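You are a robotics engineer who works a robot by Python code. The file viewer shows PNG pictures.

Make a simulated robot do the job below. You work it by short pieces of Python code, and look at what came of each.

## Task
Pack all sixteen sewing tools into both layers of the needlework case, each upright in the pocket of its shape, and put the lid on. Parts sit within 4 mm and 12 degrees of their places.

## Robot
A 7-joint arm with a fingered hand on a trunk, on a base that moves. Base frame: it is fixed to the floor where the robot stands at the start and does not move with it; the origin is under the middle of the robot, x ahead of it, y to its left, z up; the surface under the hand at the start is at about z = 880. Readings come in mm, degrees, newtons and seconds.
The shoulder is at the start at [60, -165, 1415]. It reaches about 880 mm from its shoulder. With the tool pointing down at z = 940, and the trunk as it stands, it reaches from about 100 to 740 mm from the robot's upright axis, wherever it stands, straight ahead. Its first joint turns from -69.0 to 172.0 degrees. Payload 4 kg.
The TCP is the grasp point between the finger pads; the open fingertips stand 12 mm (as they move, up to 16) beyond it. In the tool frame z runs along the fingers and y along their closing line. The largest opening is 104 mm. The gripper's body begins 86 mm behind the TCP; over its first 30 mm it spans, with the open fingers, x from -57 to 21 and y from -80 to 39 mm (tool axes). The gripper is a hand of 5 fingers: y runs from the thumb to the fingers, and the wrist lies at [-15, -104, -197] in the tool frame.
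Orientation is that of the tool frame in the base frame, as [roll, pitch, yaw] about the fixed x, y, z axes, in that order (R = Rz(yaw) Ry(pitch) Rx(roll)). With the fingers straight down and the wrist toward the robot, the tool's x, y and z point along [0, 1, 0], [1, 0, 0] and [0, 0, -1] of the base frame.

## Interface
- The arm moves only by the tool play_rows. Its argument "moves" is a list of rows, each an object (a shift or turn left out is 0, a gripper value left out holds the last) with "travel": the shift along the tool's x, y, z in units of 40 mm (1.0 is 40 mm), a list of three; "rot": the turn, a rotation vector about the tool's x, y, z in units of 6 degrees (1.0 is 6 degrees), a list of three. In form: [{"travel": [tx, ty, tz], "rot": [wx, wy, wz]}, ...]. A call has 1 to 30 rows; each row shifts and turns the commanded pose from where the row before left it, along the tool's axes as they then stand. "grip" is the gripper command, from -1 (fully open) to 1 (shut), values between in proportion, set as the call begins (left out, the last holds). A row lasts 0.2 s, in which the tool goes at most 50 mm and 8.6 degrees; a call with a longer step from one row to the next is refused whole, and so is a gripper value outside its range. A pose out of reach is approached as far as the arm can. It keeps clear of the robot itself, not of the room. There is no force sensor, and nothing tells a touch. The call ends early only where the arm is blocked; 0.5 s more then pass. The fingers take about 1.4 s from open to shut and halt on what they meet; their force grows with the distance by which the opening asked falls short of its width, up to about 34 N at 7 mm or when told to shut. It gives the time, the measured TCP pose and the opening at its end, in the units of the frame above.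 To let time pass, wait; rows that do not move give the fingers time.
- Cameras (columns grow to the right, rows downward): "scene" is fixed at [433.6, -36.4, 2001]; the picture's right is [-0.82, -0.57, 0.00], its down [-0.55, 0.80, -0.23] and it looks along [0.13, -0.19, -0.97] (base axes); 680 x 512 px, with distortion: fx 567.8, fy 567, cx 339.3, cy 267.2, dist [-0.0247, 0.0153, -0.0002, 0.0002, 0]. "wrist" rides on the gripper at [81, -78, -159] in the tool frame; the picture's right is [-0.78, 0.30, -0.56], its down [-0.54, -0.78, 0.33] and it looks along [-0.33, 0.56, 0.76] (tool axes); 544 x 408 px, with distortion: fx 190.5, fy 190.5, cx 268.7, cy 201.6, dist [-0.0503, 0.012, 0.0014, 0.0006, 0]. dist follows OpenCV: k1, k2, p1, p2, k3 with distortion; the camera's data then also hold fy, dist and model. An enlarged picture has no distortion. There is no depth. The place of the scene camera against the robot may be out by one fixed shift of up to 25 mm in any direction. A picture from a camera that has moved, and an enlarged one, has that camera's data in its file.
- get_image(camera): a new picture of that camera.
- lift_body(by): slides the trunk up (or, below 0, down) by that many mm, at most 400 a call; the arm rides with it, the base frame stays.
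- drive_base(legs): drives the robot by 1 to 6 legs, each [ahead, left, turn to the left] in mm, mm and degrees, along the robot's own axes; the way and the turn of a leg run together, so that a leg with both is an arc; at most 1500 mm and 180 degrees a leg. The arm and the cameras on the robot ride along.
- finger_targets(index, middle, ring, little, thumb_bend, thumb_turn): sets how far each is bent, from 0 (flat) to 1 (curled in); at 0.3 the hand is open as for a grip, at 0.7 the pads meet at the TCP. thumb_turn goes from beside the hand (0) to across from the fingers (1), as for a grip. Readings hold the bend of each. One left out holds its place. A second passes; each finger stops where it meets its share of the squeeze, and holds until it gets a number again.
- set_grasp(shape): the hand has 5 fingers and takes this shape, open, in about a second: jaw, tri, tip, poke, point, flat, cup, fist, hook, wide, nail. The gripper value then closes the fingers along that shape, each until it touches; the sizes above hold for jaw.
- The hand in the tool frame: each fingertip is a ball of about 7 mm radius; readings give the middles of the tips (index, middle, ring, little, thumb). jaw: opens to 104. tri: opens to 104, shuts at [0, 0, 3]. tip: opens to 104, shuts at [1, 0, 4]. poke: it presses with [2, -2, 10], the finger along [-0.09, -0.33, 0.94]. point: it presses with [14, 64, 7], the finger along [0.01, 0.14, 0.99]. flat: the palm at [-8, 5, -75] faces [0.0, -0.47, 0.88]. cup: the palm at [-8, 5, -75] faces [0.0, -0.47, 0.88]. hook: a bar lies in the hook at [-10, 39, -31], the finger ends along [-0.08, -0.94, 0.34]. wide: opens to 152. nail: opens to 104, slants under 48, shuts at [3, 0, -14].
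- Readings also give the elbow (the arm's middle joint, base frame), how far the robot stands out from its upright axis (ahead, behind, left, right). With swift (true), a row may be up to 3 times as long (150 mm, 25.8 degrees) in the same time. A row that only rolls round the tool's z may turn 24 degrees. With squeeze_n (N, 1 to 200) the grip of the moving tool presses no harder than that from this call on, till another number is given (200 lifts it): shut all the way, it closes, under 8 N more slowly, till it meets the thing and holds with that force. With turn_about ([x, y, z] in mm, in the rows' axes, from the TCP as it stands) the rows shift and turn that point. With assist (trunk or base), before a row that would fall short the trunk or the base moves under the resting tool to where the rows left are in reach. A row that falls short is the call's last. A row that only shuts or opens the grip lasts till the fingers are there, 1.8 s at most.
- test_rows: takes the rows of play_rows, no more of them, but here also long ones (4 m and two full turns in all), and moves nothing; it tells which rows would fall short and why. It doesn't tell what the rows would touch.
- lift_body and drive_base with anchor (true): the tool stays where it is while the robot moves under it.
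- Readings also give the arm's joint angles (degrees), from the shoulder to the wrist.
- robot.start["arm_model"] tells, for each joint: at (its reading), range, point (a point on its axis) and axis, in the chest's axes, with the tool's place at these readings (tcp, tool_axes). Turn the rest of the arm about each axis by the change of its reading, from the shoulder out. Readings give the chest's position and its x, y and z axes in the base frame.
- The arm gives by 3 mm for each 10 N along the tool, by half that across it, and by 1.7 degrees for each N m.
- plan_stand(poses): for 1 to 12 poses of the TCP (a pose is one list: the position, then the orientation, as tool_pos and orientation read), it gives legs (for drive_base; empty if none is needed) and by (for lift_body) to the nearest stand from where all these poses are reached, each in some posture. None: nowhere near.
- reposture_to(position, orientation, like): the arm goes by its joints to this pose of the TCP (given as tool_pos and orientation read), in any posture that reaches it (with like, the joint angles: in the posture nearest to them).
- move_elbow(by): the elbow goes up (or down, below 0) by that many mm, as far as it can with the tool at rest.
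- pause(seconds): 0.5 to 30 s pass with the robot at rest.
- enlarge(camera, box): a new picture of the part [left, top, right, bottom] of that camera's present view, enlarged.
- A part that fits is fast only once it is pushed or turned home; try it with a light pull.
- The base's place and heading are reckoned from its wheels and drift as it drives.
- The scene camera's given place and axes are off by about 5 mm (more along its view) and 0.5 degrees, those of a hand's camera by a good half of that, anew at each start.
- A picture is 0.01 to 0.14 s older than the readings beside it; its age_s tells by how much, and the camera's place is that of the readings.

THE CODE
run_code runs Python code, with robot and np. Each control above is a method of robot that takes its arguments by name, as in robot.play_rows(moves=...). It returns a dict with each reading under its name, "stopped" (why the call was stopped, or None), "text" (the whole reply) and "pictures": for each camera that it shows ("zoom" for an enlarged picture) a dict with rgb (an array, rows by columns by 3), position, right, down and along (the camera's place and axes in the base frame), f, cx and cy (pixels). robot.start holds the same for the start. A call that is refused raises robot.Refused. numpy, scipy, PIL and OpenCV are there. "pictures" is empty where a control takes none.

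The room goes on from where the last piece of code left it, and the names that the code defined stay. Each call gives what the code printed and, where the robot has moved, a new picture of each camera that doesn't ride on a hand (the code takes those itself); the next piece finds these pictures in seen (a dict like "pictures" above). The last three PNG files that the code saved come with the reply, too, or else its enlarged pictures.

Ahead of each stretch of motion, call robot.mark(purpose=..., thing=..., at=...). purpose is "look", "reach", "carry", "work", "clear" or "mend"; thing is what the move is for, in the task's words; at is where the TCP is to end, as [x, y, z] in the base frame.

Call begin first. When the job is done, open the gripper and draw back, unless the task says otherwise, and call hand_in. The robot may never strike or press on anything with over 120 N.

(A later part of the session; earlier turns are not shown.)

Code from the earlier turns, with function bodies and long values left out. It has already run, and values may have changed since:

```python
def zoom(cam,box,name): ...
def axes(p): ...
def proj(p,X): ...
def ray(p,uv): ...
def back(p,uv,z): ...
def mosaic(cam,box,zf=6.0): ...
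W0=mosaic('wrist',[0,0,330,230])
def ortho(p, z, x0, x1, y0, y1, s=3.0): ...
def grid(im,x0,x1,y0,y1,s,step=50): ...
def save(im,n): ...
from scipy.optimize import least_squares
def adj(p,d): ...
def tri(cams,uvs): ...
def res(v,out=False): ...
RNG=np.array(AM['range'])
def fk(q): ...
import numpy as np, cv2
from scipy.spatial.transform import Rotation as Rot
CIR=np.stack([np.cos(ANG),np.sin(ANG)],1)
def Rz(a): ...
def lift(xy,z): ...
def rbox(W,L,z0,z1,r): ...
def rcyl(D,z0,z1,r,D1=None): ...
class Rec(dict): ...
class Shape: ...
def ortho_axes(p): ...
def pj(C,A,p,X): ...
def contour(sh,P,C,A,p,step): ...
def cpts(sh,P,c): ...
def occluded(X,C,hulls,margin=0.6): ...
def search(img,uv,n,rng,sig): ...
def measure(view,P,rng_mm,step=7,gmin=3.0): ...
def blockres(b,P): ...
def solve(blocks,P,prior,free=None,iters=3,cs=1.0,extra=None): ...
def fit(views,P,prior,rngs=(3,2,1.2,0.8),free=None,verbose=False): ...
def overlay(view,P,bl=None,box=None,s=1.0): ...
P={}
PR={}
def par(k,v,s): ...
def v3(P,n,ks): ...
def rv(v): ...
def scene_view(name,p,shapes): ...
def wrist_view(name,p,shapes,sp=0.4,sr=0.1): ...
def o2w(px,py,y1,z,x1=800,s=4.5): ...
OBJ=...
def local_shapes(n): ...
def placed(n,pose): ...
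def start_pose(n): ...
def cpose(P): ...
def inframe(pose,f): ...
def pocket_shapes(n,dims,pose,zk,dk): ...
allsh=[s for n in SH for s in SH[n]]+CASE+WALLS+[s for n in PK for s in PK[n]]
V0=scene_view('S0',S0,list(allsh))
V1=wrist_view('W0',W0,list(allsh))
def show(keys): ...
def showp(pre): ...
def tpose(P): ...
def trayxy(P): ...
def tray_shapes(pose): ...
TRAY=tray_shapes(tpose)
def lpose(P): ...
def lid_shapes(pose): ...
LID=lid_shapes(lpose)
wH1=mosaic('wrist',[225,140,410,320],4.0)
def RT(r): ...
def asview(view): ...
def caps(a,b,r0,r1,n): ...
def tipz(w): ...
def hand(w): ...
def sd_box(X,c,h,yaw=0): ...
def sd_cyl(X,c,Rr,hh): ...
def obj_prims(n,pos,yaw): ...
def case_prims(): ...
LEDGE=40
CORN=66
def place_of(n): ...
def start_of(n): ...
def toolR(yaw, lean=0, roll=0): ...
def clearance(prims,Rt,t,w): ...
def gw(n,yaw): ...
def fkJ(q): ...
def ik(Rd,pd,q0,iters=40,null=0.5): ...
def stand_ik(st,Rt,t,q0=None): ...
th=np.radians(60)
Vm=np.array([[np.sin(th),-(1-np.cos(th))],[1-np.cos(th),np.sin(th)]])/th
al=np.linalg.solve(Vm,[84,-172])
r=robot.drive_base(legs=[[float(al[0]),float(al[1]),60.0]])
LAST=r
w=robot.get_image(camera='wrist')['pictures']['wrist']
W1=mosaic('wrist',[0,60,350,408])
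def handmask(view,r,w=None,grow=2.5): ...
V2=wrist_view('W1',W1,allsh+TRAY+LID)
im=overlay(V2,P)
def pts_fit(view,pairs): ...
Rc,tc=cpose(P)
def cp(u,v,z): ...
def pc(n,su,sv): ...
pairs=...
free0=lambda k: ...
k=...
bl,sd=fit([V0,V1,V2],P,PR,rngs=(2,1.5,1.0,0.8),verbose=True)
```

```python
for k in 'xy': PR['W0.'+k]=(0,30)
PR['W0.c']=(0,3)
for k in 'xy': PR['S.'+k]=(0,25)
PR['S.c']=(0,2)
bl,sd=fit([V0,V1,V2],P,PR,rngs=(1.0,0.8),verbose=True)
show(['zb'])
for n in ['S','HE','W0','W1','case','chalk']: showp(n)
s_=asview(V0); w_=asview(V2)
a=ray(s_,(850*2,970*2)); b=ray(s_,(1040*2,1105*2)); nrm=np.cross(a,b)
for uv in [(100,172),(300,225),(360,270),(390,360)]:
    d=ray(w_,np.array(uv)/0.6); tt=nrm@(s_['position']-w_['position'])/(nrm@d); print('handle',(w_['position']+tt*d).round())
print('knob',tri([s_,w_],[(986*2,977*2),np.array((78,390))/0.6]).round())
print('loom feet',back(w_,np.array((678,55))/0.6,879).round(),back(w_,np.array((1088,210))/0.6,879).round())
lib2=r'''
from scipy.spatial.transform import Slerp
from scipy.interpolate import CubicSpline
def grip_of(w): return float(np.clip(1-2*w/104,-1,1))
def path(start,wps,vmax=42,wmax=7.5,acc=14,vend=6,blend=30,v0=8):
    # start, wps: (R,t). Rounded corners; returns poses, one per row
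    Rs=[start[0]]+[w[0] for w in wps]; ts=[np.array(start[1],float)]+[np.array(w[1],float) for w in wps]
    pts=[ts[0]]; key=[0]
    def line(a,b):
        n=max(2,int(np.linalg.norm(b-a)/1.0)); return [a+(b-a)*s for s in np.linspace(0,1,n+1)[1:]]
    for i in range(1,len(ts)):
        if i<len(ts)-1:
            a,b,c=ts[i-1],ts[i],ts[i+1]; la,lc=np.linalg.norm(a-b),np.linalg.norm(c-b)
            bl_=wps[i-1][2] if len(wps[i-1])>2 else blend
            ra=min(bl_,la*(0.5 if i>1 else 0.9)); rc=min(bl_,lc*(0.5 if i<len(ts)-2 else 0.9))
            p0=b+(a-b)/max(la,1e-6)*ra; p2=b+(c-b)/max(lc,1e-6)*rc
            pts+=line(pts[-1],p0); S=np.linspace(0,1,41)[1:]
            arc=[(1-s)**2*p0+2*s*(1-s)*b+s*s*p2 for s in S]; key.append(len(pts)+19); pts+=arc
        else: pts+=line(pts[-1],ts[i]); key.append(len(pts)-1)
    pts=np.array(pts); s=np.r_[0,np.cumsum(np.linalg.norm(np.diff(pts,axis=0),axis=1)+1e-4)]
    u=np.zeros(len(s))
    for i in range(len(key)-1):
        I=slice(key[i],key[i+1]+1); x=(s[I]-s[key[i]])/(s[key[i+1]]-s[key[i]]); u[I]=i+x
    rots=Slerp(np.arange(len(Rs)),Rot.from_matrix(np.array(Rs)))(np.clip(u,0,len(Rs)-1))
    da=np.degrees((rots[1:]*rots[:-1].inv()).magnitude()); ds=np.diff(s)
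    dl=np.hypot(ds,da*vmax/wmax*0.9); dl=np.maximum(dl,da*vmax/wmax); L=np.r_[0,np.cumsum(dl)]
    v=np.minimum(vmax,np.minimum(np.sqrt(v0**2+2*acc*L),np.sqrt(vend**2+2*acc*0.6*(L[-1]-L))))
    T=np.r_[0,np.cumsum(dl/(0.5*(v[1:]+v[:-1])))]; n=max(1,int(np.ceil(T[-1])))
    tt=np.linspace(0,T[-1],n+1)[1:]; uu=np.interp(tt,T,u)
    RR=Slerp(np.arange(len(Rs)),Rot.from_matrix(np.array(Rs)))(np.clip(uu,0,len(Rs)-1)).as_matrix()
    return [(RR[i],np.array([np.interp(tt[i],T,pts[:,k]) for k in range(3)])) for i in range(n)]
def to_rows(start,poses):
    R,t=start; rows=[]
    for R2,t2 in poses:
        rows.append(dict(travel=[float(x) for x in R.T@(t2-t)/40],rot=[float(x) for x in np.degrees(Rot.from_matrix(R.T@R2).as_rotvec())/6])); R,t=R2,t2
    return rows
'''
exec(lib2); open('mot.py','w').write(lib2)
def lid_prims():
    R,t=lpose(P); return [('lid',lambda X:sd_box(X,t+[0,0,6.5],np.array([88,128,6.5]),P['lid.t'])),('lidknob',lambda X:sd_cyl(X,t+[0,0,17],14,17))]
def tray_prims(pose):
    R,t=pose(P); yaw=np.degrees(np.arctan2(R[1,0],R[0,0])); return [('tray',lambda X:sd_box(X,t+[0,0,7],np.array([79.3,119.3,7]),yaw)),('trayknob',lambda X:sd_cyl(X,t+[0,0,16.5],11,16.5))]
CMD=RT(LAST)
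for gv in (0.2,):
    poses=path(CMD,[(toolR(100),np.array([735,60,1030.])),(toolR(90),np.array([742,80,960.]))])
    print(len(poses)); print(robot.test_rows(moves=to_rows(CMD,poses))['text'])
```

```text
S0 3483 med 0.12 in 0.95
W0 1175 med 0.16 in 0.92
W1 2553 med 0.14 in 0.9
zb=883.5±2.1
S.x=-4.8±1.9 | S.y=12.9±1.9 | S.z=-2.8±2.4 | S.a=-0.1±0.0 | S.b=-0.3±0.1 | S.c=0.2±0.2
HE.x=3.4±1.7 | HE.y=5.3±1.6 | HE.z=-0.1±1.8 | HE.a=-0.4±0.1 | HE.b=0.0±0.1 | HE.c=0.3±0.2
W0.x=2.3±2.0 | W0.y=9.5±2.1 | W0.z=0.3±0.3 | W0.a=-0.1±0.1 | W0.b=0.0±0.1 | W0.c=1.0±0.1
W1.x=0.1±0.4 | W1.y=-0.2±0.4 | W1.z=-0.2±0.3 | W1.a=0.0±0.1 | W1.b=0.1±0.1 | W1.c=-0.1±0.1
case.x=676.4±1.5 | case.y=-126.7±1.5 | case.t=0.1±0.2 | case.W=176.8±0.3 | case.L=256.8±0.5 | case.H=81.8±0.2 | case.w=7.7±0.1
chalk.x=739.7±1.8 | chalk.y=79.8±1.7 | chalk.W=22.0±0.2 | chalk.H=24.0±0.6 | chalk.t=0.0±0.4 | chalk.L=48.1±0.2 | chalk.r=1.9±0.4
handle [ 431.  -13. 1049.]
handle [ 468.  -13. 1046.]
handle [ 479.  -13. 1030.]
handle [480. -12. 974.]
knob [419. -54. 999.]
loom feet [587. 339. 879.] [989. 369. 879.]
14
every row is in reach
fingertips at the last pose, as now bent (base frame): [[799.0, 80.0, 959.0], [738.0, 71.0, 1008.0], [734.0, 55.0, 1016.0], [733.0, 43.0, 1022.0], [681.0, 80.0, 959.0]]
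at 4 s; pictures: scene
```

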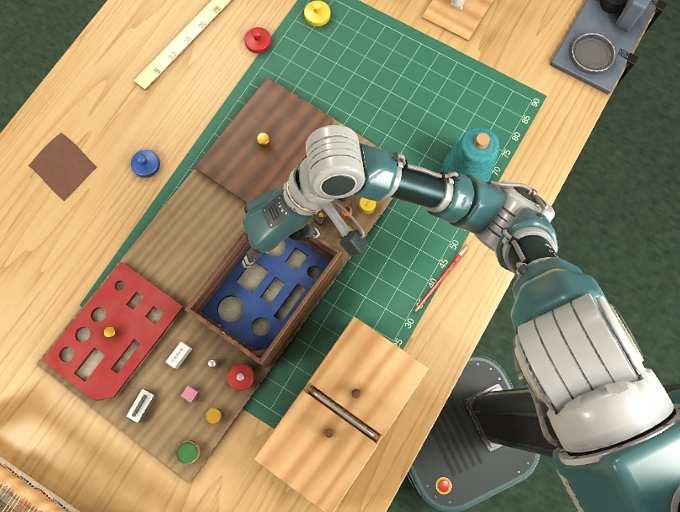

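```python
for n in list(OBJ)+['case','tray','lid']:
    for k in 'xy': PR[n+'.'+k]=(P[n+'.'+k],300)
    if n+'.t' in PR: PR[n+'.t']=(P[n+'.t'],30)
bl,sd=fit([V0,V1,V2],P,PR,rngs=(1.0,0.8),verbose=True)
show(['zb'])
for n in ['S','HE','W0','W1','case','chalk']: showp(n)
def room_prims():
    return [('sewbox',lambda X:sd_box(X,np.array([418,-10,933]),np.array([82,152,52]),0)),
            ('sewknob',lambda X:sd_box(X,np.array([416,-10,945]),np.array([14,58,56]),0)),
            ('handle',lambda X:sd_box(X,np.array([416,-10,967]),np.array([70,7,87]),0)),
            ('cone',lambda X:sd_cyl(X,np.array([484,-575,960]),48,78)),
            ('loom',lambda X:sd_box(X,np.array([790,560,1050]),np.array([240,230,200]),4)),
            ('board',lambda X:X[...,2]-P['zb'])]
def case_prims():
    R,t=cpose(P); out=[]; W,L,H,w=P['case.W'],P['case.L'],P['case.H'],8
    for sx,sy in [(1,0),(-1,0),(0,1),(0,-1)]:
        out.append(('wall',lambda X,c=R@np.array([sx*(W-w)/2,sy*(L-w)/2,H/2])+t,h=np.array([w if sx else W,w if sy else L,H])/2:sd_box(X,c,h,P['case.t'])))
    for sy in (1,-1): out.append(('ledge',lambda X,c=R@np.array([0,sy*(L/2-w-3),LEDGE/2])+t:sd_box(X,c,np.array([W/2-1,3,LEDGE/2]),P['case.t'])))
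    out.append(('corner',lambda X,c=R@np.array([-W/2+w,L/2-w,CORN/2])+t:sd_box(X,c,np.array([16.5,16.5,CORN/2]),45)))
    return out
STATE={n:'start' for n in OBJ}; STATE['tray']='start'; STATE['lid']='start'
CORN=76
def tpose_in(P): return Rz(P['case.t']),np.array([P['case.x'],P['case.y'],P['zb']+LEDGE])
def env(skip=(),state=None):
    st=STATE if state is None else state
    pr=room_prims()+case_prims()
    for n in OBJ:
        if n in skip or st[n]=='held': continue
        pr+=obj_prims(n,start_of(n),P.get(n+'.t',0)) if st[n]=='start' else obj_prims(n,place_of(n),P['case.t'])
    if 'tray' not in skip and st['tray']!='held':
        tp=tray_prims(tpose if st['tray']=='start' else tpose_in); pr+=tp if st['tray']=='start' else tp[1:]
    if 'lid' not in skip and st['lid']=='start': pr+=lid_prims()
    return pr
def chest(r): return np.array(r['chest axes'],float).T,np.array(r['chest position'],float)
def arm_spheres(pts): return np.r_[caps(pts[1],pts[3],60,55,7),caps(pts[3],pts[5],48,40,10),np.r_[pts[5],50][None]]
def check(poses,w,skip=(),held=None,q=None,state=None,verbose=True):
    pr=env(skip,state); Rc,c=chest(LAST); q=np.array(LAST['joint angles'] if q is None else q,float)
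    ws=np.broadcast_to(w,len(poses)); worst=(1e9,); wa=(1e9,); wo=(1e9,); mg=999; emax=0
    for i,(R,t) in enumerate(poses):
        d,nm=clearance(pr,R,t,ws[i])
        if d<worst[0]: worst=(round(d,1),nm,i)
        q,e,pts=ik(Rc.T@R,Rc.T@(t-c),q,iters=9,null=0.3); A=arm_spheres(pts@Rc.T+c); emax=max(emax,e)
        mg=min(mg,np.minimum(q-RNG[:,0],RNG[:,1]-q).min())
        for nm,f in pr:
            d=(f(A[:,:3])-A[:,3]).min()
            if d<wa[0]: wa=(round(d),nm,i)
        if held is not None:
            X=held@R.T+t
            for nm,f in pr:
                if nm=='board': continue
                d=f(X).min()
                if d<wo[0]: wo=(round(d,1),nm,i)
    if verbose: print(f'n={len(poses)} hand',worst,'arm',wa,'held',wo if held is not None else '','jmargin',round(mg),'ikerr',round(emax,1),'q',q.round(),'elbow',(pts@Rc.T+c)[3].round())
    return worst,wa,wo,q
LOG=[]
def play(poses,grip=None,squeeze=None,test=True):
    global CMD,LAST
    rows=to_rows(CMD,poses)
    assert len(rows)<=30,len(rows)
    if test:
        tx=robot.test_rows(moves=rows)['text']
        if not tx.startswith('every row is in reach'): raise RuntimeError(tx)
    kw={}
    if grip is not None: kw['grip']=float(grip)
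    if squeeze is not None: kw['squeeze_n']=squeeze
    r=robot.play_rows(moves=rows,**kw); LAST=r; CMD=poses[-1]; R,t=RT(r); LOG.append((CMD,r))
    print('t',r['t'],'stop',r['stopped'],'pos',t,'err',(t-CMD[1]).round(1),np.degrees(Rot.from_matrix(R@CMD[0].T).as_rotvec()).round(2),'w',r['gripper_width'],'tips',r['fingertips'][0],r['fingertips'][4])
    print('   q',r['joint angles'],'elbow',r['elbow'],'chest',r['chest position'])
    if r['stopped']: raise RuntimeError(r['text'])
    return r
def grasp_pose(n,pos,yaw,lean=0,depth=4.5,roll=0):
    w=gw(n,yaw); R=toolR(yaw,lean,roll); return R,np.array(pos)+[0,0,P[n+'.H']-depth]-R@[0.5,0,tipz(w)]
Rg,tg=grasp_pose('chalk',start_of('chalk'),90+P['chalk.t'])
hov=tg+[0,0,35]
poses=path(CMD,[(toolR(95),hov+[-8,-25,75]),(Rg,hov)],blend=70)
check(poses,np.linspace(104,42,len(poses)))
robot.mark(purpose='reach',thing='chalk',at=tg.round().tolist())
r=play(poses,grip=grip_of(42)); print(r['text'])
```

```text
S0 3485 med 0.11 in 0.96
W0 1174 med 0.16 in 0.92
W1 2558 med 0.14 in 0.91
zb=883.6±2.1
S.x=-9.5±2.4 | S.y=17.2±2.3 | S.z=-2.8±2.4 | S.a=-0.1±0.0 | S.b=-0.3±0.1 | S.c=0.7±0.3
HE.x=0.2±2.0 | HE.y=0.1±2.0 | HE.z=-0.2±2.0 | HE.a=-0.2±0.1 | HE.b=-0.1±0.1 | HE.c=-0.1±0.2
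W0.x=-2.2±2.3 | W0.y=7.0±2.6 | W0.z=0.3±0.3 | W0.a=-0.1±0.1 | W0.b=0.0±0.1 | W0.c=1.0±0.1
W1.x=0.0±0.4 | W1.y=-0.0±0.4 | W1.z=-0.2±0.3 | W1.a=0.0±0.1 | W1.b=0.1±0.1 | W1.c=-0.0±0.1
case.x=672.6±2.1 | case.y=-119.9±2.1 | case.t=0.5±0.3 | case.W=176.8±0.3 | case.L=256.7±0.5 | case.H=81.8±0.2 | case.w=7.8±0.1
chalk.x=734.1±2.4 | chalk.y=87.2±2.3 | chalk.W=22.0±0.2 | chalk.H=24.0±0.6 | chalk.t=0.5±0.4 | chalk.L=48.1±0.2 | chalk.r=1.8±0.4
n=14 hand (np.float64(27.1), 'chalk', 13) arm (50, 'handle', 13) held  jmargin 24 ikerr 0.0 q [ 17.  23.   5.  78.  -9. -73.  53.] elbow [ 422. -173. 1121.]
t 8.1 stop None pos [732.6  86.1 947.1] err [-1.5 -0.6  3.3] [-0.    0.1  -0.22] w 41.4 tips [0.4, 28.2, 3.3] [-0.1, -28.9, 2.3]
   q [16.7, 17.9, 11.0, 79.4, -13.2, -73.7, 47.9] elbow [404.0, -156.4, 1111.6] chest [86.9, -170.3, 1413.6]
t: 8.1
tool_pos: [732.6, 86.1, 947.1]
orientation: [-179.9, 0.0, 90.3]
gripper_width: 41.4
shape: tip
bend: [0.53, 0.93, 0.95, 0.96, 0.54, 1.0]
fingertips: [[0.4, 28.2, 3.3], [-8.4, -2.5, -46.8], [-25.0, -6.9, -55.5], [-35.3, -7.9, -61.6], [-0.1, -28.9, 2.3]]
joint angles: [16.7, 17.9, 11.0, 79.4, -13.2, -73.7, 47.9]
elbow: [404.0, -156.4, 1111.6]
joints allow a turn about the tool's z of: [80.0, -130.0]
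trunk travel left (down, up): [-910.0, 0.0]
robot x, y, heading: [75.6, -173.9, 60.5]
stands out: [586.0, 240.0, 240.0, 493.0]
chest position: [86.9, -170.3, 1413.6]
chest axes: [[0.4944, 0.8692, -0.002], [-0.8692, 0.4944, 0.0029], [0.0035, 0.0004, 1.0]]
at 8 s; pictures: scene
```

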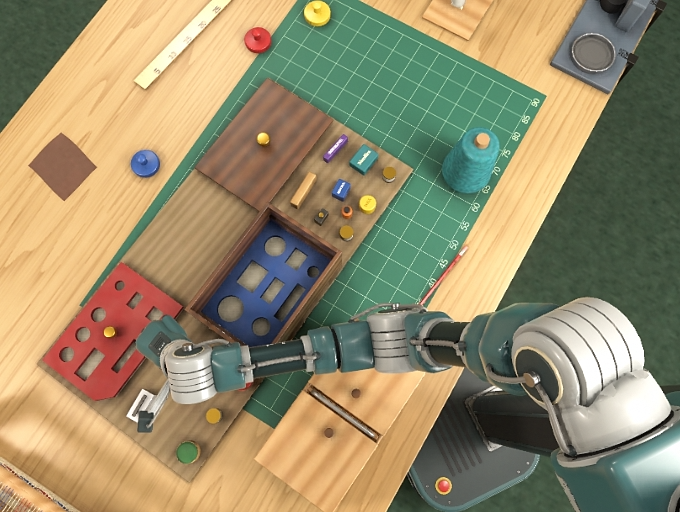

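```python
def tipz(w): return 2.9
def reg(view,rngs=(4,2.5,1.5,1.0),sp=4,sr=0.6):
    n=view['name']; old={k:PR[n+'.'+k] for k in 'xyzabc'}
    for k in 'xyz': PR[n+'.'+k]=(0,sp)
    for k in 'abc': PR[n+'.'+k]=(0,sr)
    bl,sd=fit([view],P,PR,rngs=rngs,free=lambda k:k.startswith(n+'.'),verbose=True)
    for k in old: PR[n+'.'+k]=old[k]
    print(n,np.round(v3(P,n,'xyzabc'),2)); return bl
W2=mosaic('wrist',[60,90,400,408],5.0)
V3=wrist_view('W2',W2,allsh+TRAY+LID); V3['mask']=handmask(V3,LAST)
im=overlay(V3,P); im[V3['mask']>0]=(im[V3['mask']>0]*0.8+[40,0,0]).astype(np.uint8)
save(cv2.resize(im,None,fx=0.75,fy=0.75,interpolation=cv2.INTER_AREA),'t1')
```

```text
at 8 s; pictures: t1.png
```

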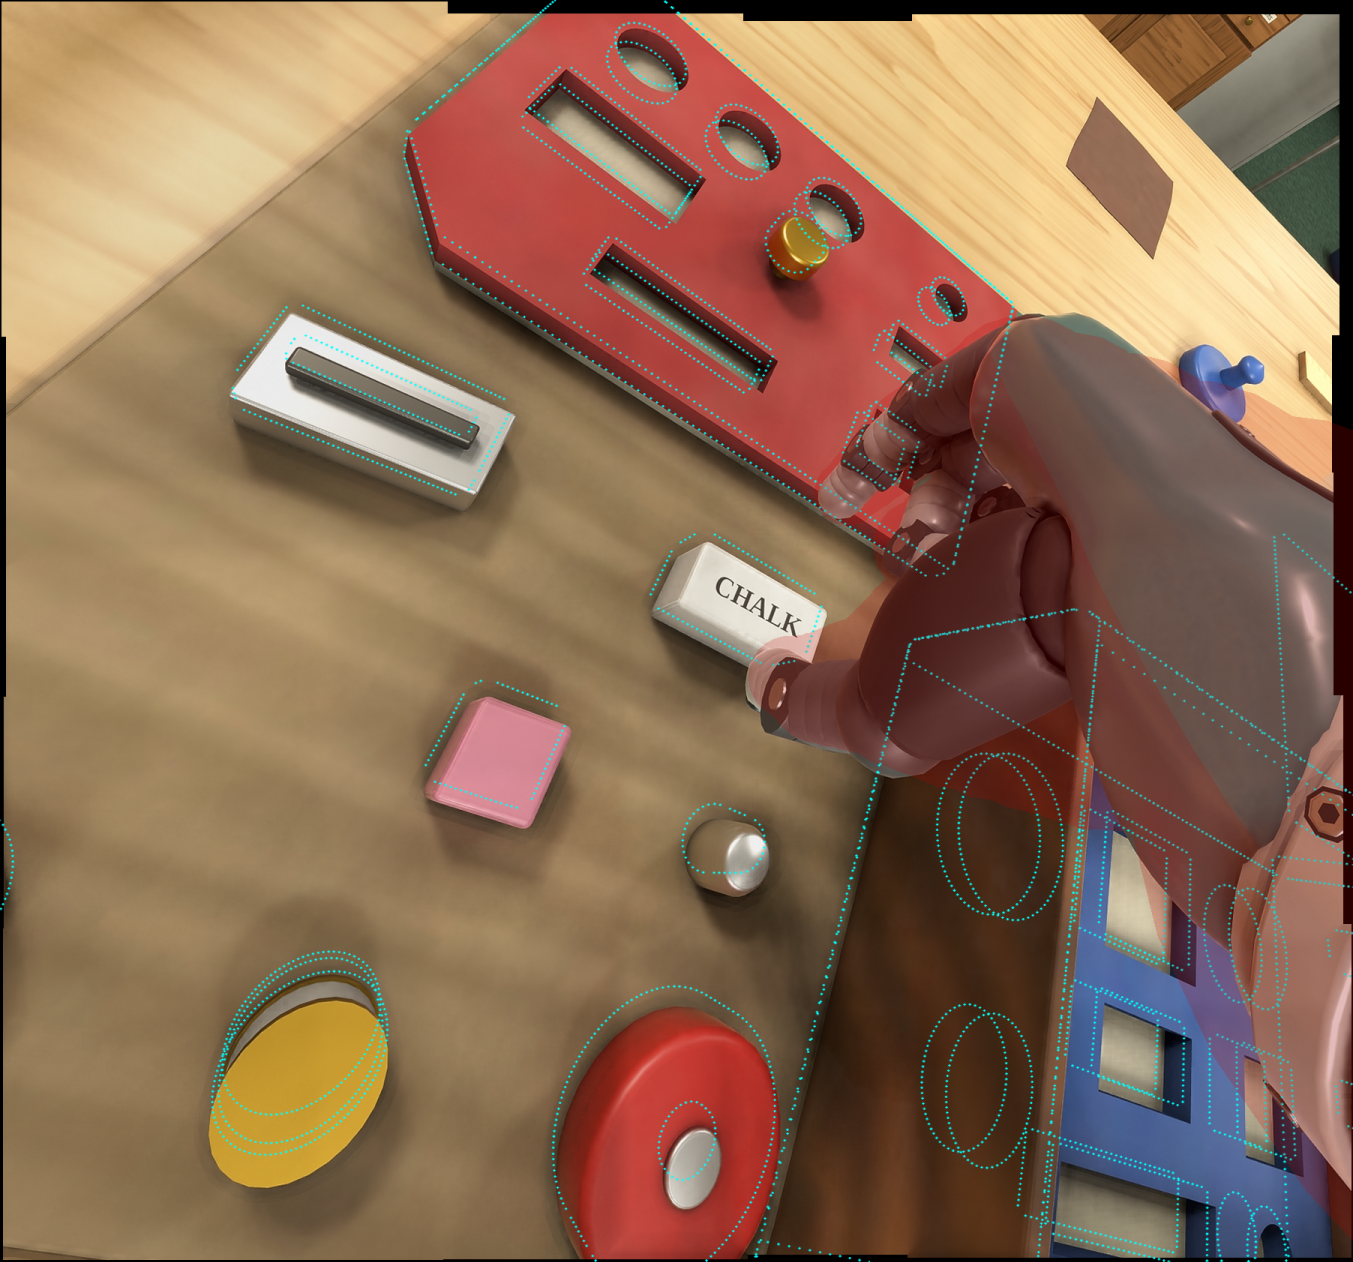

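```python
def coarse(view,span=6):
    # grid search of a horizontal camera shift that maximises edge support
    n=view['name']; p=view['p']; img=cv2.GaussianBlur(p['rgb'].astype(np.float32),(0,0),2.0)
    gx=cv2.Sobel(img,cv2.CV_32F,1,0)/8; gy=cv2.Sobel(img,cv2.CV_32F,0,1)/8
    bl=measure(view,P,1.0,step=12,gmin=-1); X=np.concatenate([cpts(b[1],P,b[2]) for b in bl]); N=np.concatenate([b[2]['n'] for b in bl]); C,A=view['cam'](P); H,W=img.shape[:2]
    def score(d):
        uv=np.clip(pj(C+d,A,p,X).round().astype(int),0,[W-1,H-1]); g=gx[uv[:,1],uv[:,0]]*N[:,:1]+gy[uv[:,1],uv[:,0]]*N[:,1:]
        return np.minimum(np.linalg.norm(g,axis=1),8).mean()
    G=np.arange(-span,span+.1,0.5); best=max(((score(np.array([a,b,c])),a,b,c) for a in G for b in G for c in (-2,-1,0,1,2)))
    for k,v in zip('xyz',best[1:]): P[n+'.'+k]+=v
    return np.round(best,2)
print(coarse(V3)); reg(V3,(1.5,1.0,0.8))
VIEWS=[V0,V1,V2,V3]
bl=[b for v in VIEWS for b in measure(v,P,1.0)]; sd=solve(bl,P,PR,iters=4,cs=3)
bl,sd=fit(VIEWS,P,PR,rngs=(1.2,0.8),verbose=True)
show(['zb'])
for n in ['S','HE','W0','W1','W2','case','chalk','tray','tk','pink','white','tape','thimble','spC','hub','lev']: showp(n)
save(cv2.resize(overlay(V3,P,bl),None,fx=0.75,fy=0.75,interpolation=cv2.INTER_AREA),'t1')
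def tipcheck(view,r,s=2.5):
    R,t=RT(r); C,A=view['cam'](P); p=view['p']; im=p['rgb'].copy(); U=[]
    for f in (r['fingertips'][0],r['fingertips'][4]):
        x=R@np.array(f)+t; d=x-C; d/=np.linalg.norm(d); e1=np.cross(d,[0.3,0.5,0.8]); e1/=np.linalg.norm(e1); e2=np.cross(d,e1)
        uv=pj(C,A,p,x+7*(CIR[::2,:1]*e1+CIR[::2,1:]*e2)); U.append(uv)
        for q in uv: cv2.circle(im,(int(round(q[0])),int(round(q[1]))),1,(255,255,0),-1)
    U=np.concatenate(U); a=np.maximum(U.min(0).astype(int)-50,0); b=U.max(0).astype(int)+50
    return cv2.resize(im[a[1]:b[1],a[0]:b[0]],None,fx=s,fy=s,interpolation=cv2.INTER_CUBIC)
save(tipcheck(V3,LAST),'t2')
```

```text
[ 7.3  3.5  2.5 -1. ]
W2 1800 med 0.22 in 0.85
W2 [ 3.36  2.17 -1.55  0.02 -0.07  0.03]
S0 3484 med 0.13 in 0.94
W0 1176 med 0.2 in 0.9
W1 2556 med 0.14 in 0.9
W2 1826 med 0.11 in 0.95
zb=885.1±2.0
S.x=-11.8±1.2 | S.y=17.5±1.8 | S.z=-4.6±2.3 | S.a=-0.1±0.0 | S.b=-0.3±0.0 | S.c=0.9±0.2
HE.x=-1.6±1.3 | HE.y=-1.1±1.4 | HE.z=-0.9±1.6 | HE.a=-0.1±0.1 | HE.b=-0.2±0.1 | HE.c=-0.2±0.2
W0.x=-2.8±2.1 | W0.y=5.1±1.8 | W0.z=0.2±0.3 | W0.a=-0.1±0.1 | W0.b=0.0±0.1 | W0.c=1.0±0.1
W1.x=-0.1±0.4 | W1.y=-0.1±0.4 | W1.z=0.2±0.3 | W1.a=-0.0±0.1 | W1.b=0.1±0.1 | W1.c=-0.0±0.1
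W2.x=0.1±0.4 | W2.y=0.0±0.4 | W2.z=-0.4±0.3 | W2.a=0.0±0.1 | W2.b=-0.0±0.1 | W2.c=0.0±0.1
case.x=670.0±0.7 | case.y=-118.6±0.9 | case.t=0.7±0.2 | case.W=176.2±0.3 | case.L=256.1±0.4 | case.H=81.5±0.2 | case.w=7.6±0.1
chalk.x=730.7±0.9 | chalk.y=87.9±0.8 | chalk.W=22.0±0.2 | chalk.H=24.1±0.4 | chalk.t=0.7±0.3 | chalk.L=48.0±0.2 | chalk.r=2.0±0.4
tray.x=862.6±1.0 | tray.y=129.7±0.7 | tray.t=0.7±0.2 | tray.W=158.4±0.2 | tray.L=238.6±0.4 | tray.H=13.9±0.1 | tray.d=10.0±0.1 | tray.c=26.2±0.1
tk.W=21.2±0.3 | tk.H=33.4±0.4 | tk.h=12.2±0.4 | tk.u=-0.6±0.2 | tk.v=-0.2±0.1
pink.x=666.9±1.1 | pink.y=132.3±1.0 | pink.W=24.2±0.1 | pink.H=21.3±0.4 | pink.t=3.7±0.4 | pink.L=24.0±0.1 | pink.r=2.4±0.4
white.x=729.4±1.2 | white.y=203.1±0.9 | white.W=26.0±0.2 | white.H=18.7±0.4 | white.t=7.8±0.2 | white.L=57.6±0.1 | white.r=1.0±0.4
tape.x=607.7±0.9 | tape.y=51.0±1.1 | tape.W=49.9±0.1 | tape.H=21.3±0.2 | tape.r=2.0±0.2
thimble.x=667.8±0.9 | thimble.y=62.2±1.0 | thimble.W=18.1±0.2 | thimble.H=22.3±0.6 | thimble.r=0.4±0.4 | thimble.W1=13.0±0.4
spC.x=604.8±1.1 | spC.y=136.5±1.2 | spC.W=26.9±0.1 | spC.H=22.2±0.2 | spC.r=0.0
hub.W=13.1±0.1 | hub.H=24.0±0.2
lev.W=5.6±0.2 | lev.L=43.9±0.2 | lev.H=25.0±0.2
at 8 s; pictures: t1.png, t2.png
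```

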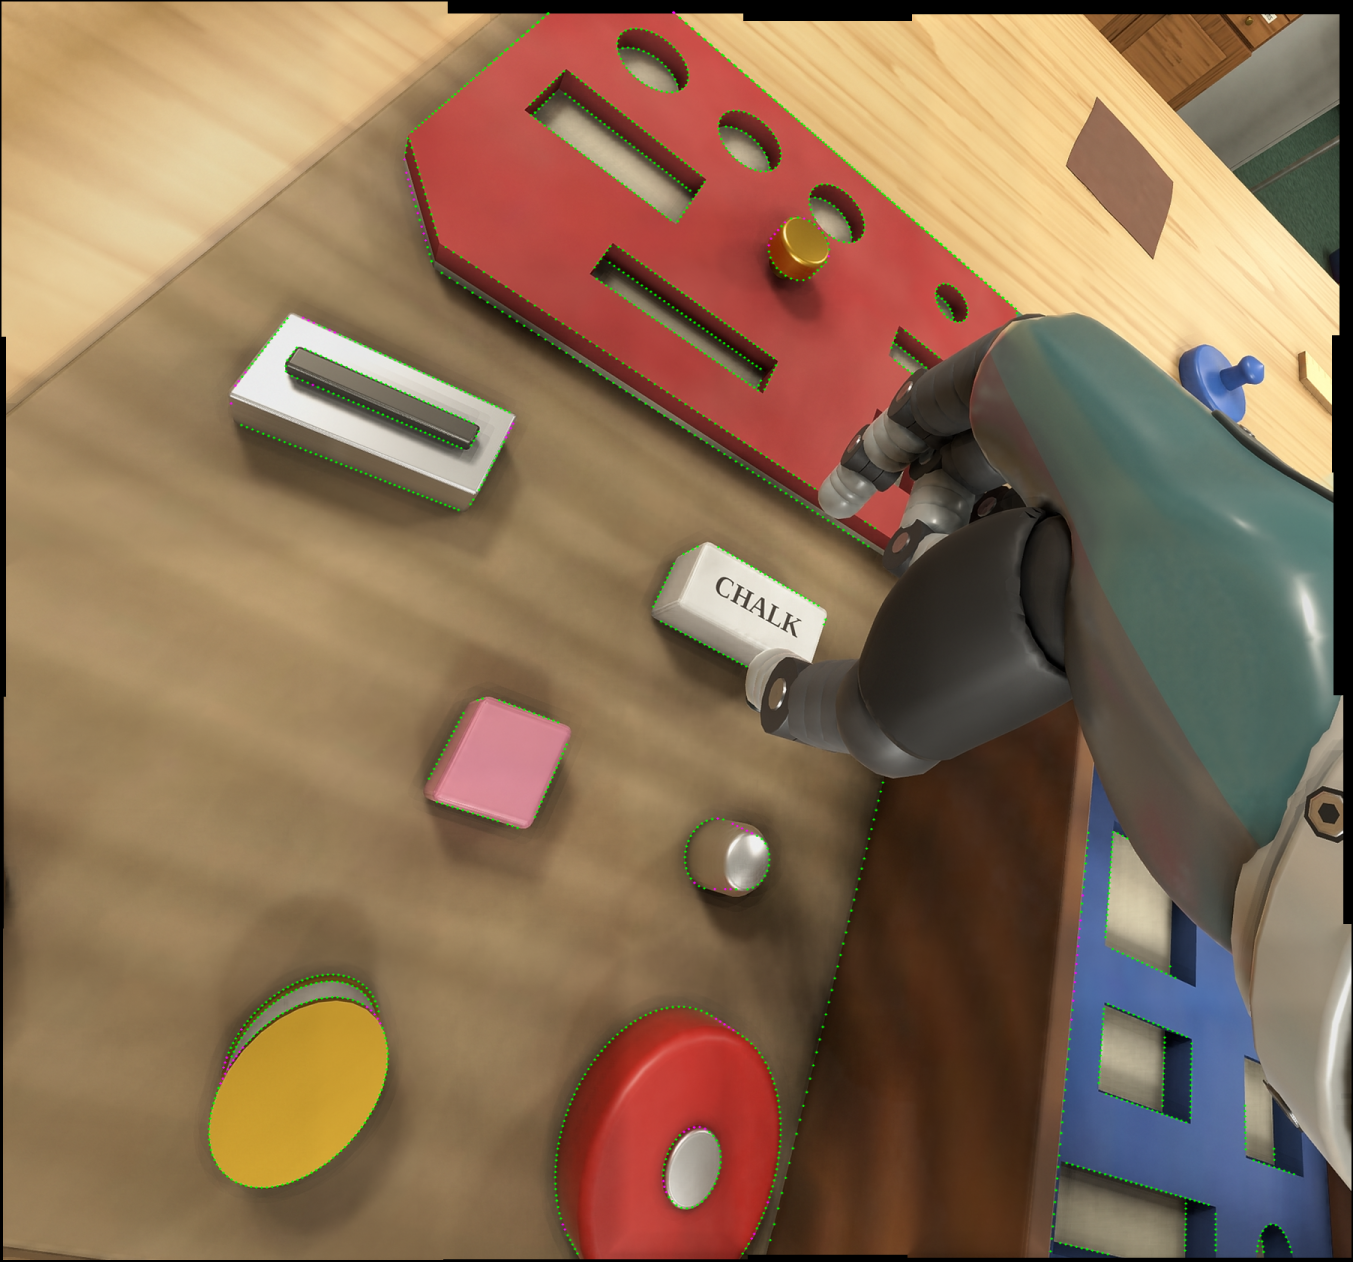

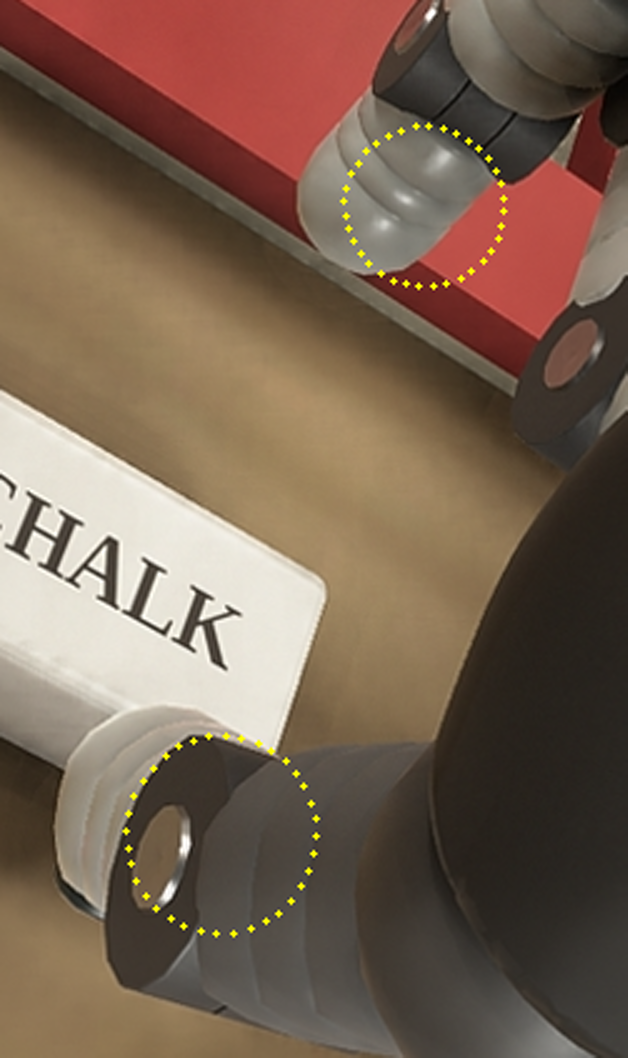

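```python
def toolpt(view,r,uv,x=0.3):
    R,t=RT(r); q=asview(view); d=R.T@ray(q,uv); c=R.T@(q['position']-t); return c+d*(x-c[0])/d[0]
def crop(im,box,s): return cv2.resize(im[box[1]:box[3],box[0]:box[2]],None,fx=s,fy=s,interpolation=cv2.INTER_CUBIC)
def planeview(view,r,x=0.3,s=9,y0=-75,y1=75,z0=-60,z1=30):
    R,t=RT(r); q=asview(view); Y,Zz=np.meshgrid(np.arange(y0,y1,1/s),np.arange(z0,z1,1/s))
    X=np.stack([np.full_like(Y,x),Y,Zz],-1)@R.T+t; uv=proj(q,X).astype(np.float32); im=cv2.remap(q['rgb'],uv[...,0],uv[...,1],cv2.INTER_CUBIC)
    for y in range(int(np.ceil(y0/10))*10,y1,10): cv2.line(im,(int((y-y0)*s),0),(int((y-y0)*s),im.shape[0]),(255,255,0),1); cv2.putText(im,str(y),(int((y-y0)*s)+2,12),0,0.45,(255,255,0),1)
    for z in range(int(np.ceil(z0/10))*10,z1,10): cv2.line(im,(0,int((z-z0)*s)),(im.shape[1],int((z-z0)*s)),(255,255,0),1); cv2.putText(im,str(z),(2,int((z-z0)*s)-2),0,0.45,(255,255,0),1)
    return im
R,t=RT(LAST); q=asview(V3); U=[]
for f in (LAST['fingertips'][0],LAST['fingertips'][4]): U.append(proj(q,R@np.array(f)+t))
print(U)
# t2 picture: circle centres at (424,206) and (221,834), scale 2.5
for nm,c0,u,c1,rad in [('index',(424,206),U[0],(365,208),66),('thumb',(221,834),U[1],(150,800),90)]:
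    uv=u+(np.array(c1)-c0)/2.5; X=toolpt(V3,LAST,uv); dep=(R@X+t-q['position'])@q['along']; print(nm,X.round(1),'r',rad/2.5*dep/q['f'])
save(planeview(V3,LAST),'t1')
save(tipcheck(V2,dict(tool_pos=[643.4,-160.7,1132.5],orientation=[-179.9,-0.1,150.4],fingertips=[[-0.1,58.2,2.1],0,0,0,[-0.2,-60.3,2.8]]),1.5),'t2')
```

```text
[array([1141.24516682,  664.18145754]), array([1060.18835217,  914.97177827])]
index [ 0.3 31.8 14.5] r 6.085627543004693
thumb [  0.3 -25.3  14.8] r 7.112138322620799
at 8 s; pictures: t1.png, t2.png
```

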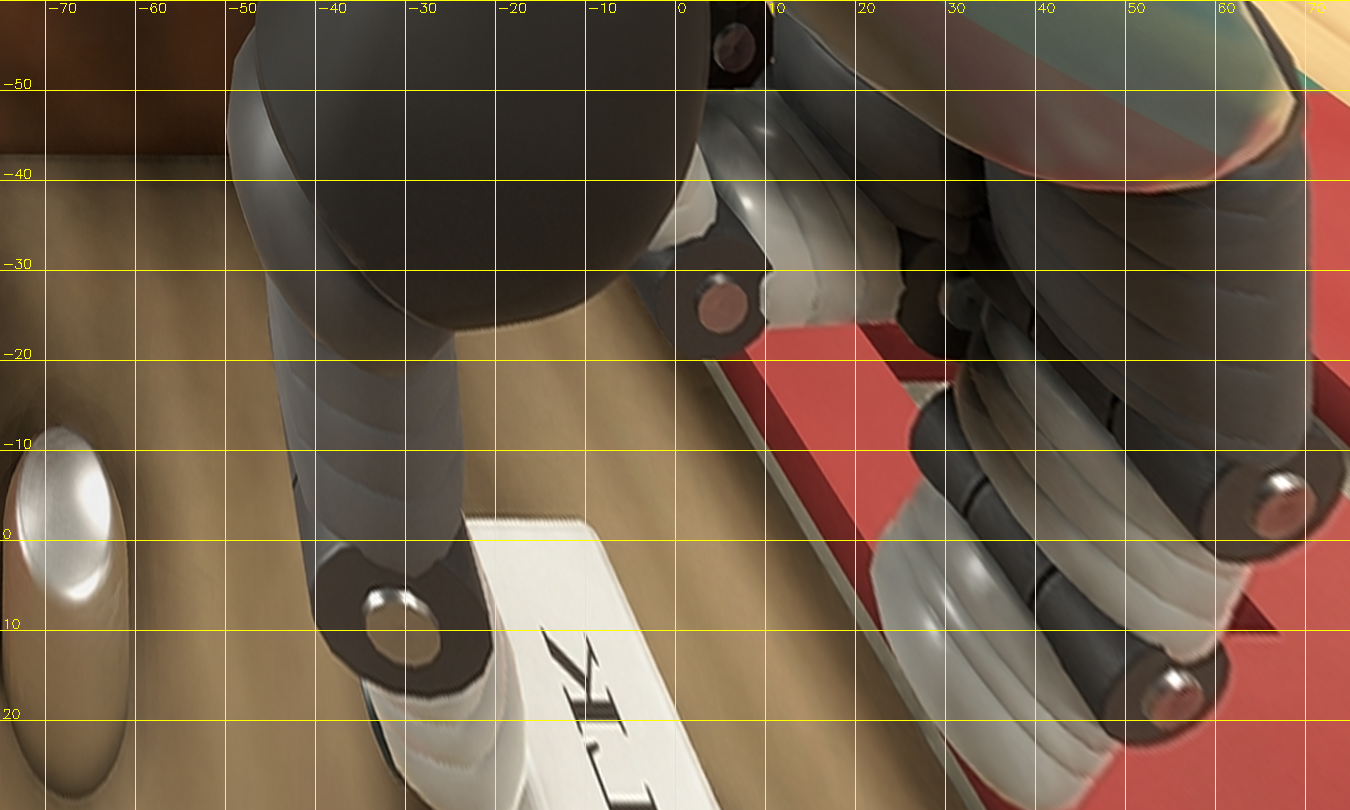

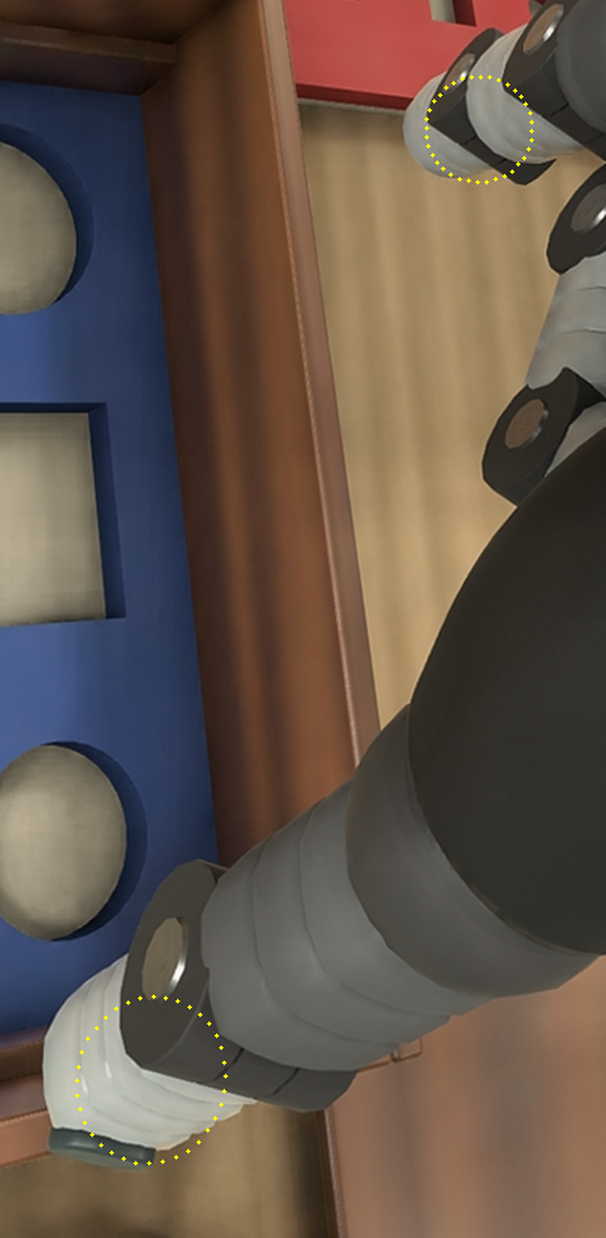

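```python
R0,t0_=RT(dict(tool_pos=[286.8,-483.9,1133.1],orientation=[-180,-0.1,90.1]))
CT=R0.T@(np.array(wH1['position'])-t0_); AT=ortho_axes(wH1)@R0
def pose_from_pic(p):
    R=ortho_axes(p).T@AT; return R,np.array(p['position'])-R@CT
for p in (W0,W1,W2):
    R,t=pose_from_pic(p); print(t.round(2),Rot.from_matrix(R).as_euler('xyz',degrees=True).round(2))
r=robot.get_image(camera='wrist'); print(r['text']); print(r.keys())
print(robot.test_rows(moves=[dict(travel=[0,0,0])])['text'])
print(CMD[1], [ (CMD[0]@np.array(f)+CMD[1]).round(1) for f in LAST['fingertips']])
R,t=RT(LAST); print([ (R@np.array(f)+t).round(1) for f in LAST['fingertips']])
```

```text
[ 287.01 -483.51 1132.76] [-1.7999e+02 -5.0000e-02  9.0120e+01]
[ 642.48 -161.53 1133.39] [1.8000e+02 4.0000e-02 1.5045e+02]
[732.29  87.06 946.02] [-1.7986e+02  1.2000e-01  9.0440e+01]
taken
dict_keys(['stopped', 'text', 'taken', 'pictures'])
every row is in reach
fingertips at the last pose, as now bent (base frame): [[761.0, 87.0, 941.0], [730.0, 78.0, 992.0], [726.0, 62.0, 1000.0], [725.0, 51.0, 1007.0], [704.0, 87.0, 942.0]]
[734.06991397  86.67855571 943.81534137] [array([762.3,  87.3, 940.5]), array([731.6,  78.3, 990.6]), array([727.4,  61.6, 999.3]), array([ 726.5,   51.3, 1005.4]), array([705.2,  86.3, 941.5])]
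[array([760.8,  86.6, 943.8]), array([730.2,  77.7, 993.9]), array([ 725.9,   61.1, 1002.6]), array([ 725. ,   50.8, 1008.7]), array([703.7,  85.8, 944.9])]
at 8 s; pictures: scene
```

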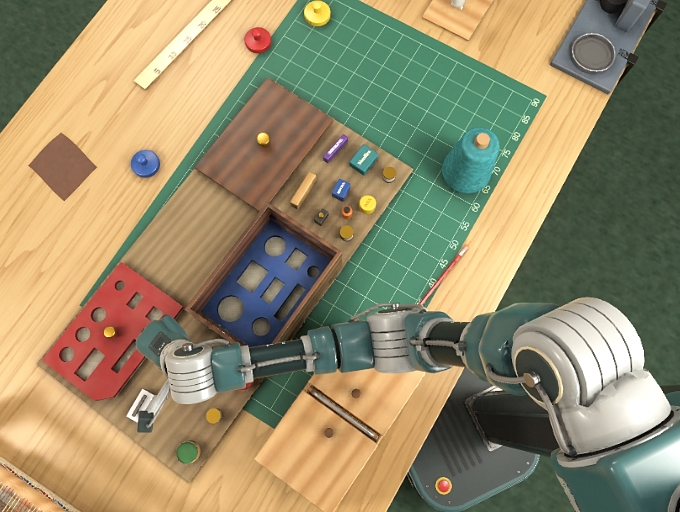

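```python
def actual(view):
    n=view['name']; p=view['p']; A=ortho_axes(p)@rv(v3(P,n,'abc')).T; R=A.T@AT
    return R,np.array(p['position'])+v3(P,n,'xyz')-R@CT
def corrected(target,act):
    return target[0]@act[0].T@CMD[0],CMD[1]+target[1]-act[1]
def tipz(w): return 3.0
def hand(w):
    yt=w/2+7.3; f=w/103
    it=[0.5,yt,3]; ie=[0.3,yt-2.5+4*f,9]; dip=[1.5,yt+7-11*f,-4]; pip=[4,30+16*f,-25-7*f]; mcp=[10,24,-70]
    tt=[0,-yt,3]; te=[0,-yt+1.5-3*f,8.5]; tip_=[1,-(19+33*f),-13-3*f]; tm=[4,-(28+16*f),-45]; tb=[7,-(27+7*f),-65]; tc=[5,-36,-92]
    S=[caps(ie,it,6.3,7,2),caps(it,dip,7,8,3),caps(dip,pip,8,9,5),caps(pip,mcp,9.5,11.5,6),caps(te,tt,7,7.5,2),caps(tt,tip_,7.5,9.5,4),caps(tip_,tm,9.5,12,5),caps(tm,tb,13,17,3),caps(tb,tc,17,16,4)]
    for pp,dd,mm,tp in [([-11,24,-29],[-11,4,-27],[-9,23,-70],[-8.4,-2.5,-46.8]),([-27,20,-32],[-27,0,-34],[-27,21,-72],[-25,-7,-55]),([-42,14,-40],[-42,-3,-42],[-46,16,-76],[-36.6,-8,-61])]:
        S+=[caps(pp,mm,9.5,11.5,6),caps(pp,dd,9.5,9,4),caps(dd,tp,8.5,7.5,3)]
    for x in (9,-8,-26,-43): S.append(caps([x,20,-72],[-15+(x+17)*0.6,-40,-125],14,20,6))
    S.append(caps([-15,-50,-135],[-15,-104,-197],38,48,5)); S.append(caps([85,-85,-168],[-15,-85,-170],28,18,5))
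    return np.concatenate(S)
Rg,tg=grasp_pose('chalk',start_of('chalk'),90+P['chalk.t'],depth=4)
print(tg,actual(V3)[1])
tgt=corrected((Rg,tg),actual(V3))
poses=path(CMD,[tgt],vmax=16,vend=4); check(poses,42,skip=['chalk'])
play(poses)
r=play([CMD],grip=1,squeeze=10,test=False)
def snap(name,shapes,box=[110,120,370,400],zf=4.0):
    p=mosaic('wrist',box,zf); v=wrist_view(name,p,shapes,0.5,0.1); v['r']=dict(LAST); R,t=pose_from_pic(p)
    v['r']['tool_pos']=t; v['r']['orientation']=Rot.from_matrix(R).as_euler('xyz',degrees=True); v['mask']=handmask(v,v['r'],grow=2.0); return v
V4=snap('W3',allsh+TRAY+LID)
print(pose_from_pic(V4['p'])[1].round(2))
save(overlay(V4,P),'t1'); save(tipcheck(V4,V4['r'],3),'t2')
```

```text
[730.69998803  87.42537731 908.2143673 ] [732.44572758  87.18568736 945.60753689]
n=4 hand (np.float64(5.7), 'board', 3) arm (23, 'handle', 3) held  jmargin 41 ikerr 0.0 q [ 16.  18.  10.  73. -14. -67.  50.] elbow [ 401. -157. 1108.]
t 9.3 stop None pos [731.7  86.8 908.8] err [-0.6 -0.1  2.4] [-0.01 -0.07  0.1 ] w 41.4 tips [0.4, 28.2, 3.3] [-0.1, -28.9, 2.3]
   q [15.9, 17.0, 10.6, 74.1, -14.5, -67.3, 50.0] elbow [397.9, -154.9, 1108.4] chest [86.9, -170.2, 1413.6]
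t 11.2 stop None pos [731.9  86.6 908.8] err [-0.4 -0.3  2.4] [-0.   -0.17  0.1 ] w 18.3 tips [-0.3, 17.0, 3.8] [0.4, -14.2, 2.8]
   q [15.9, 17.0, 10.6, 74.1, -14.5, -67.3, 50.0] elbow [396.5, -159.1, 1109.5] chest [86.9, -170.3, 1413.6]
[731.4   86.33 910.08]
at 11 s; pictures: scene, t1.png, t2.png
```

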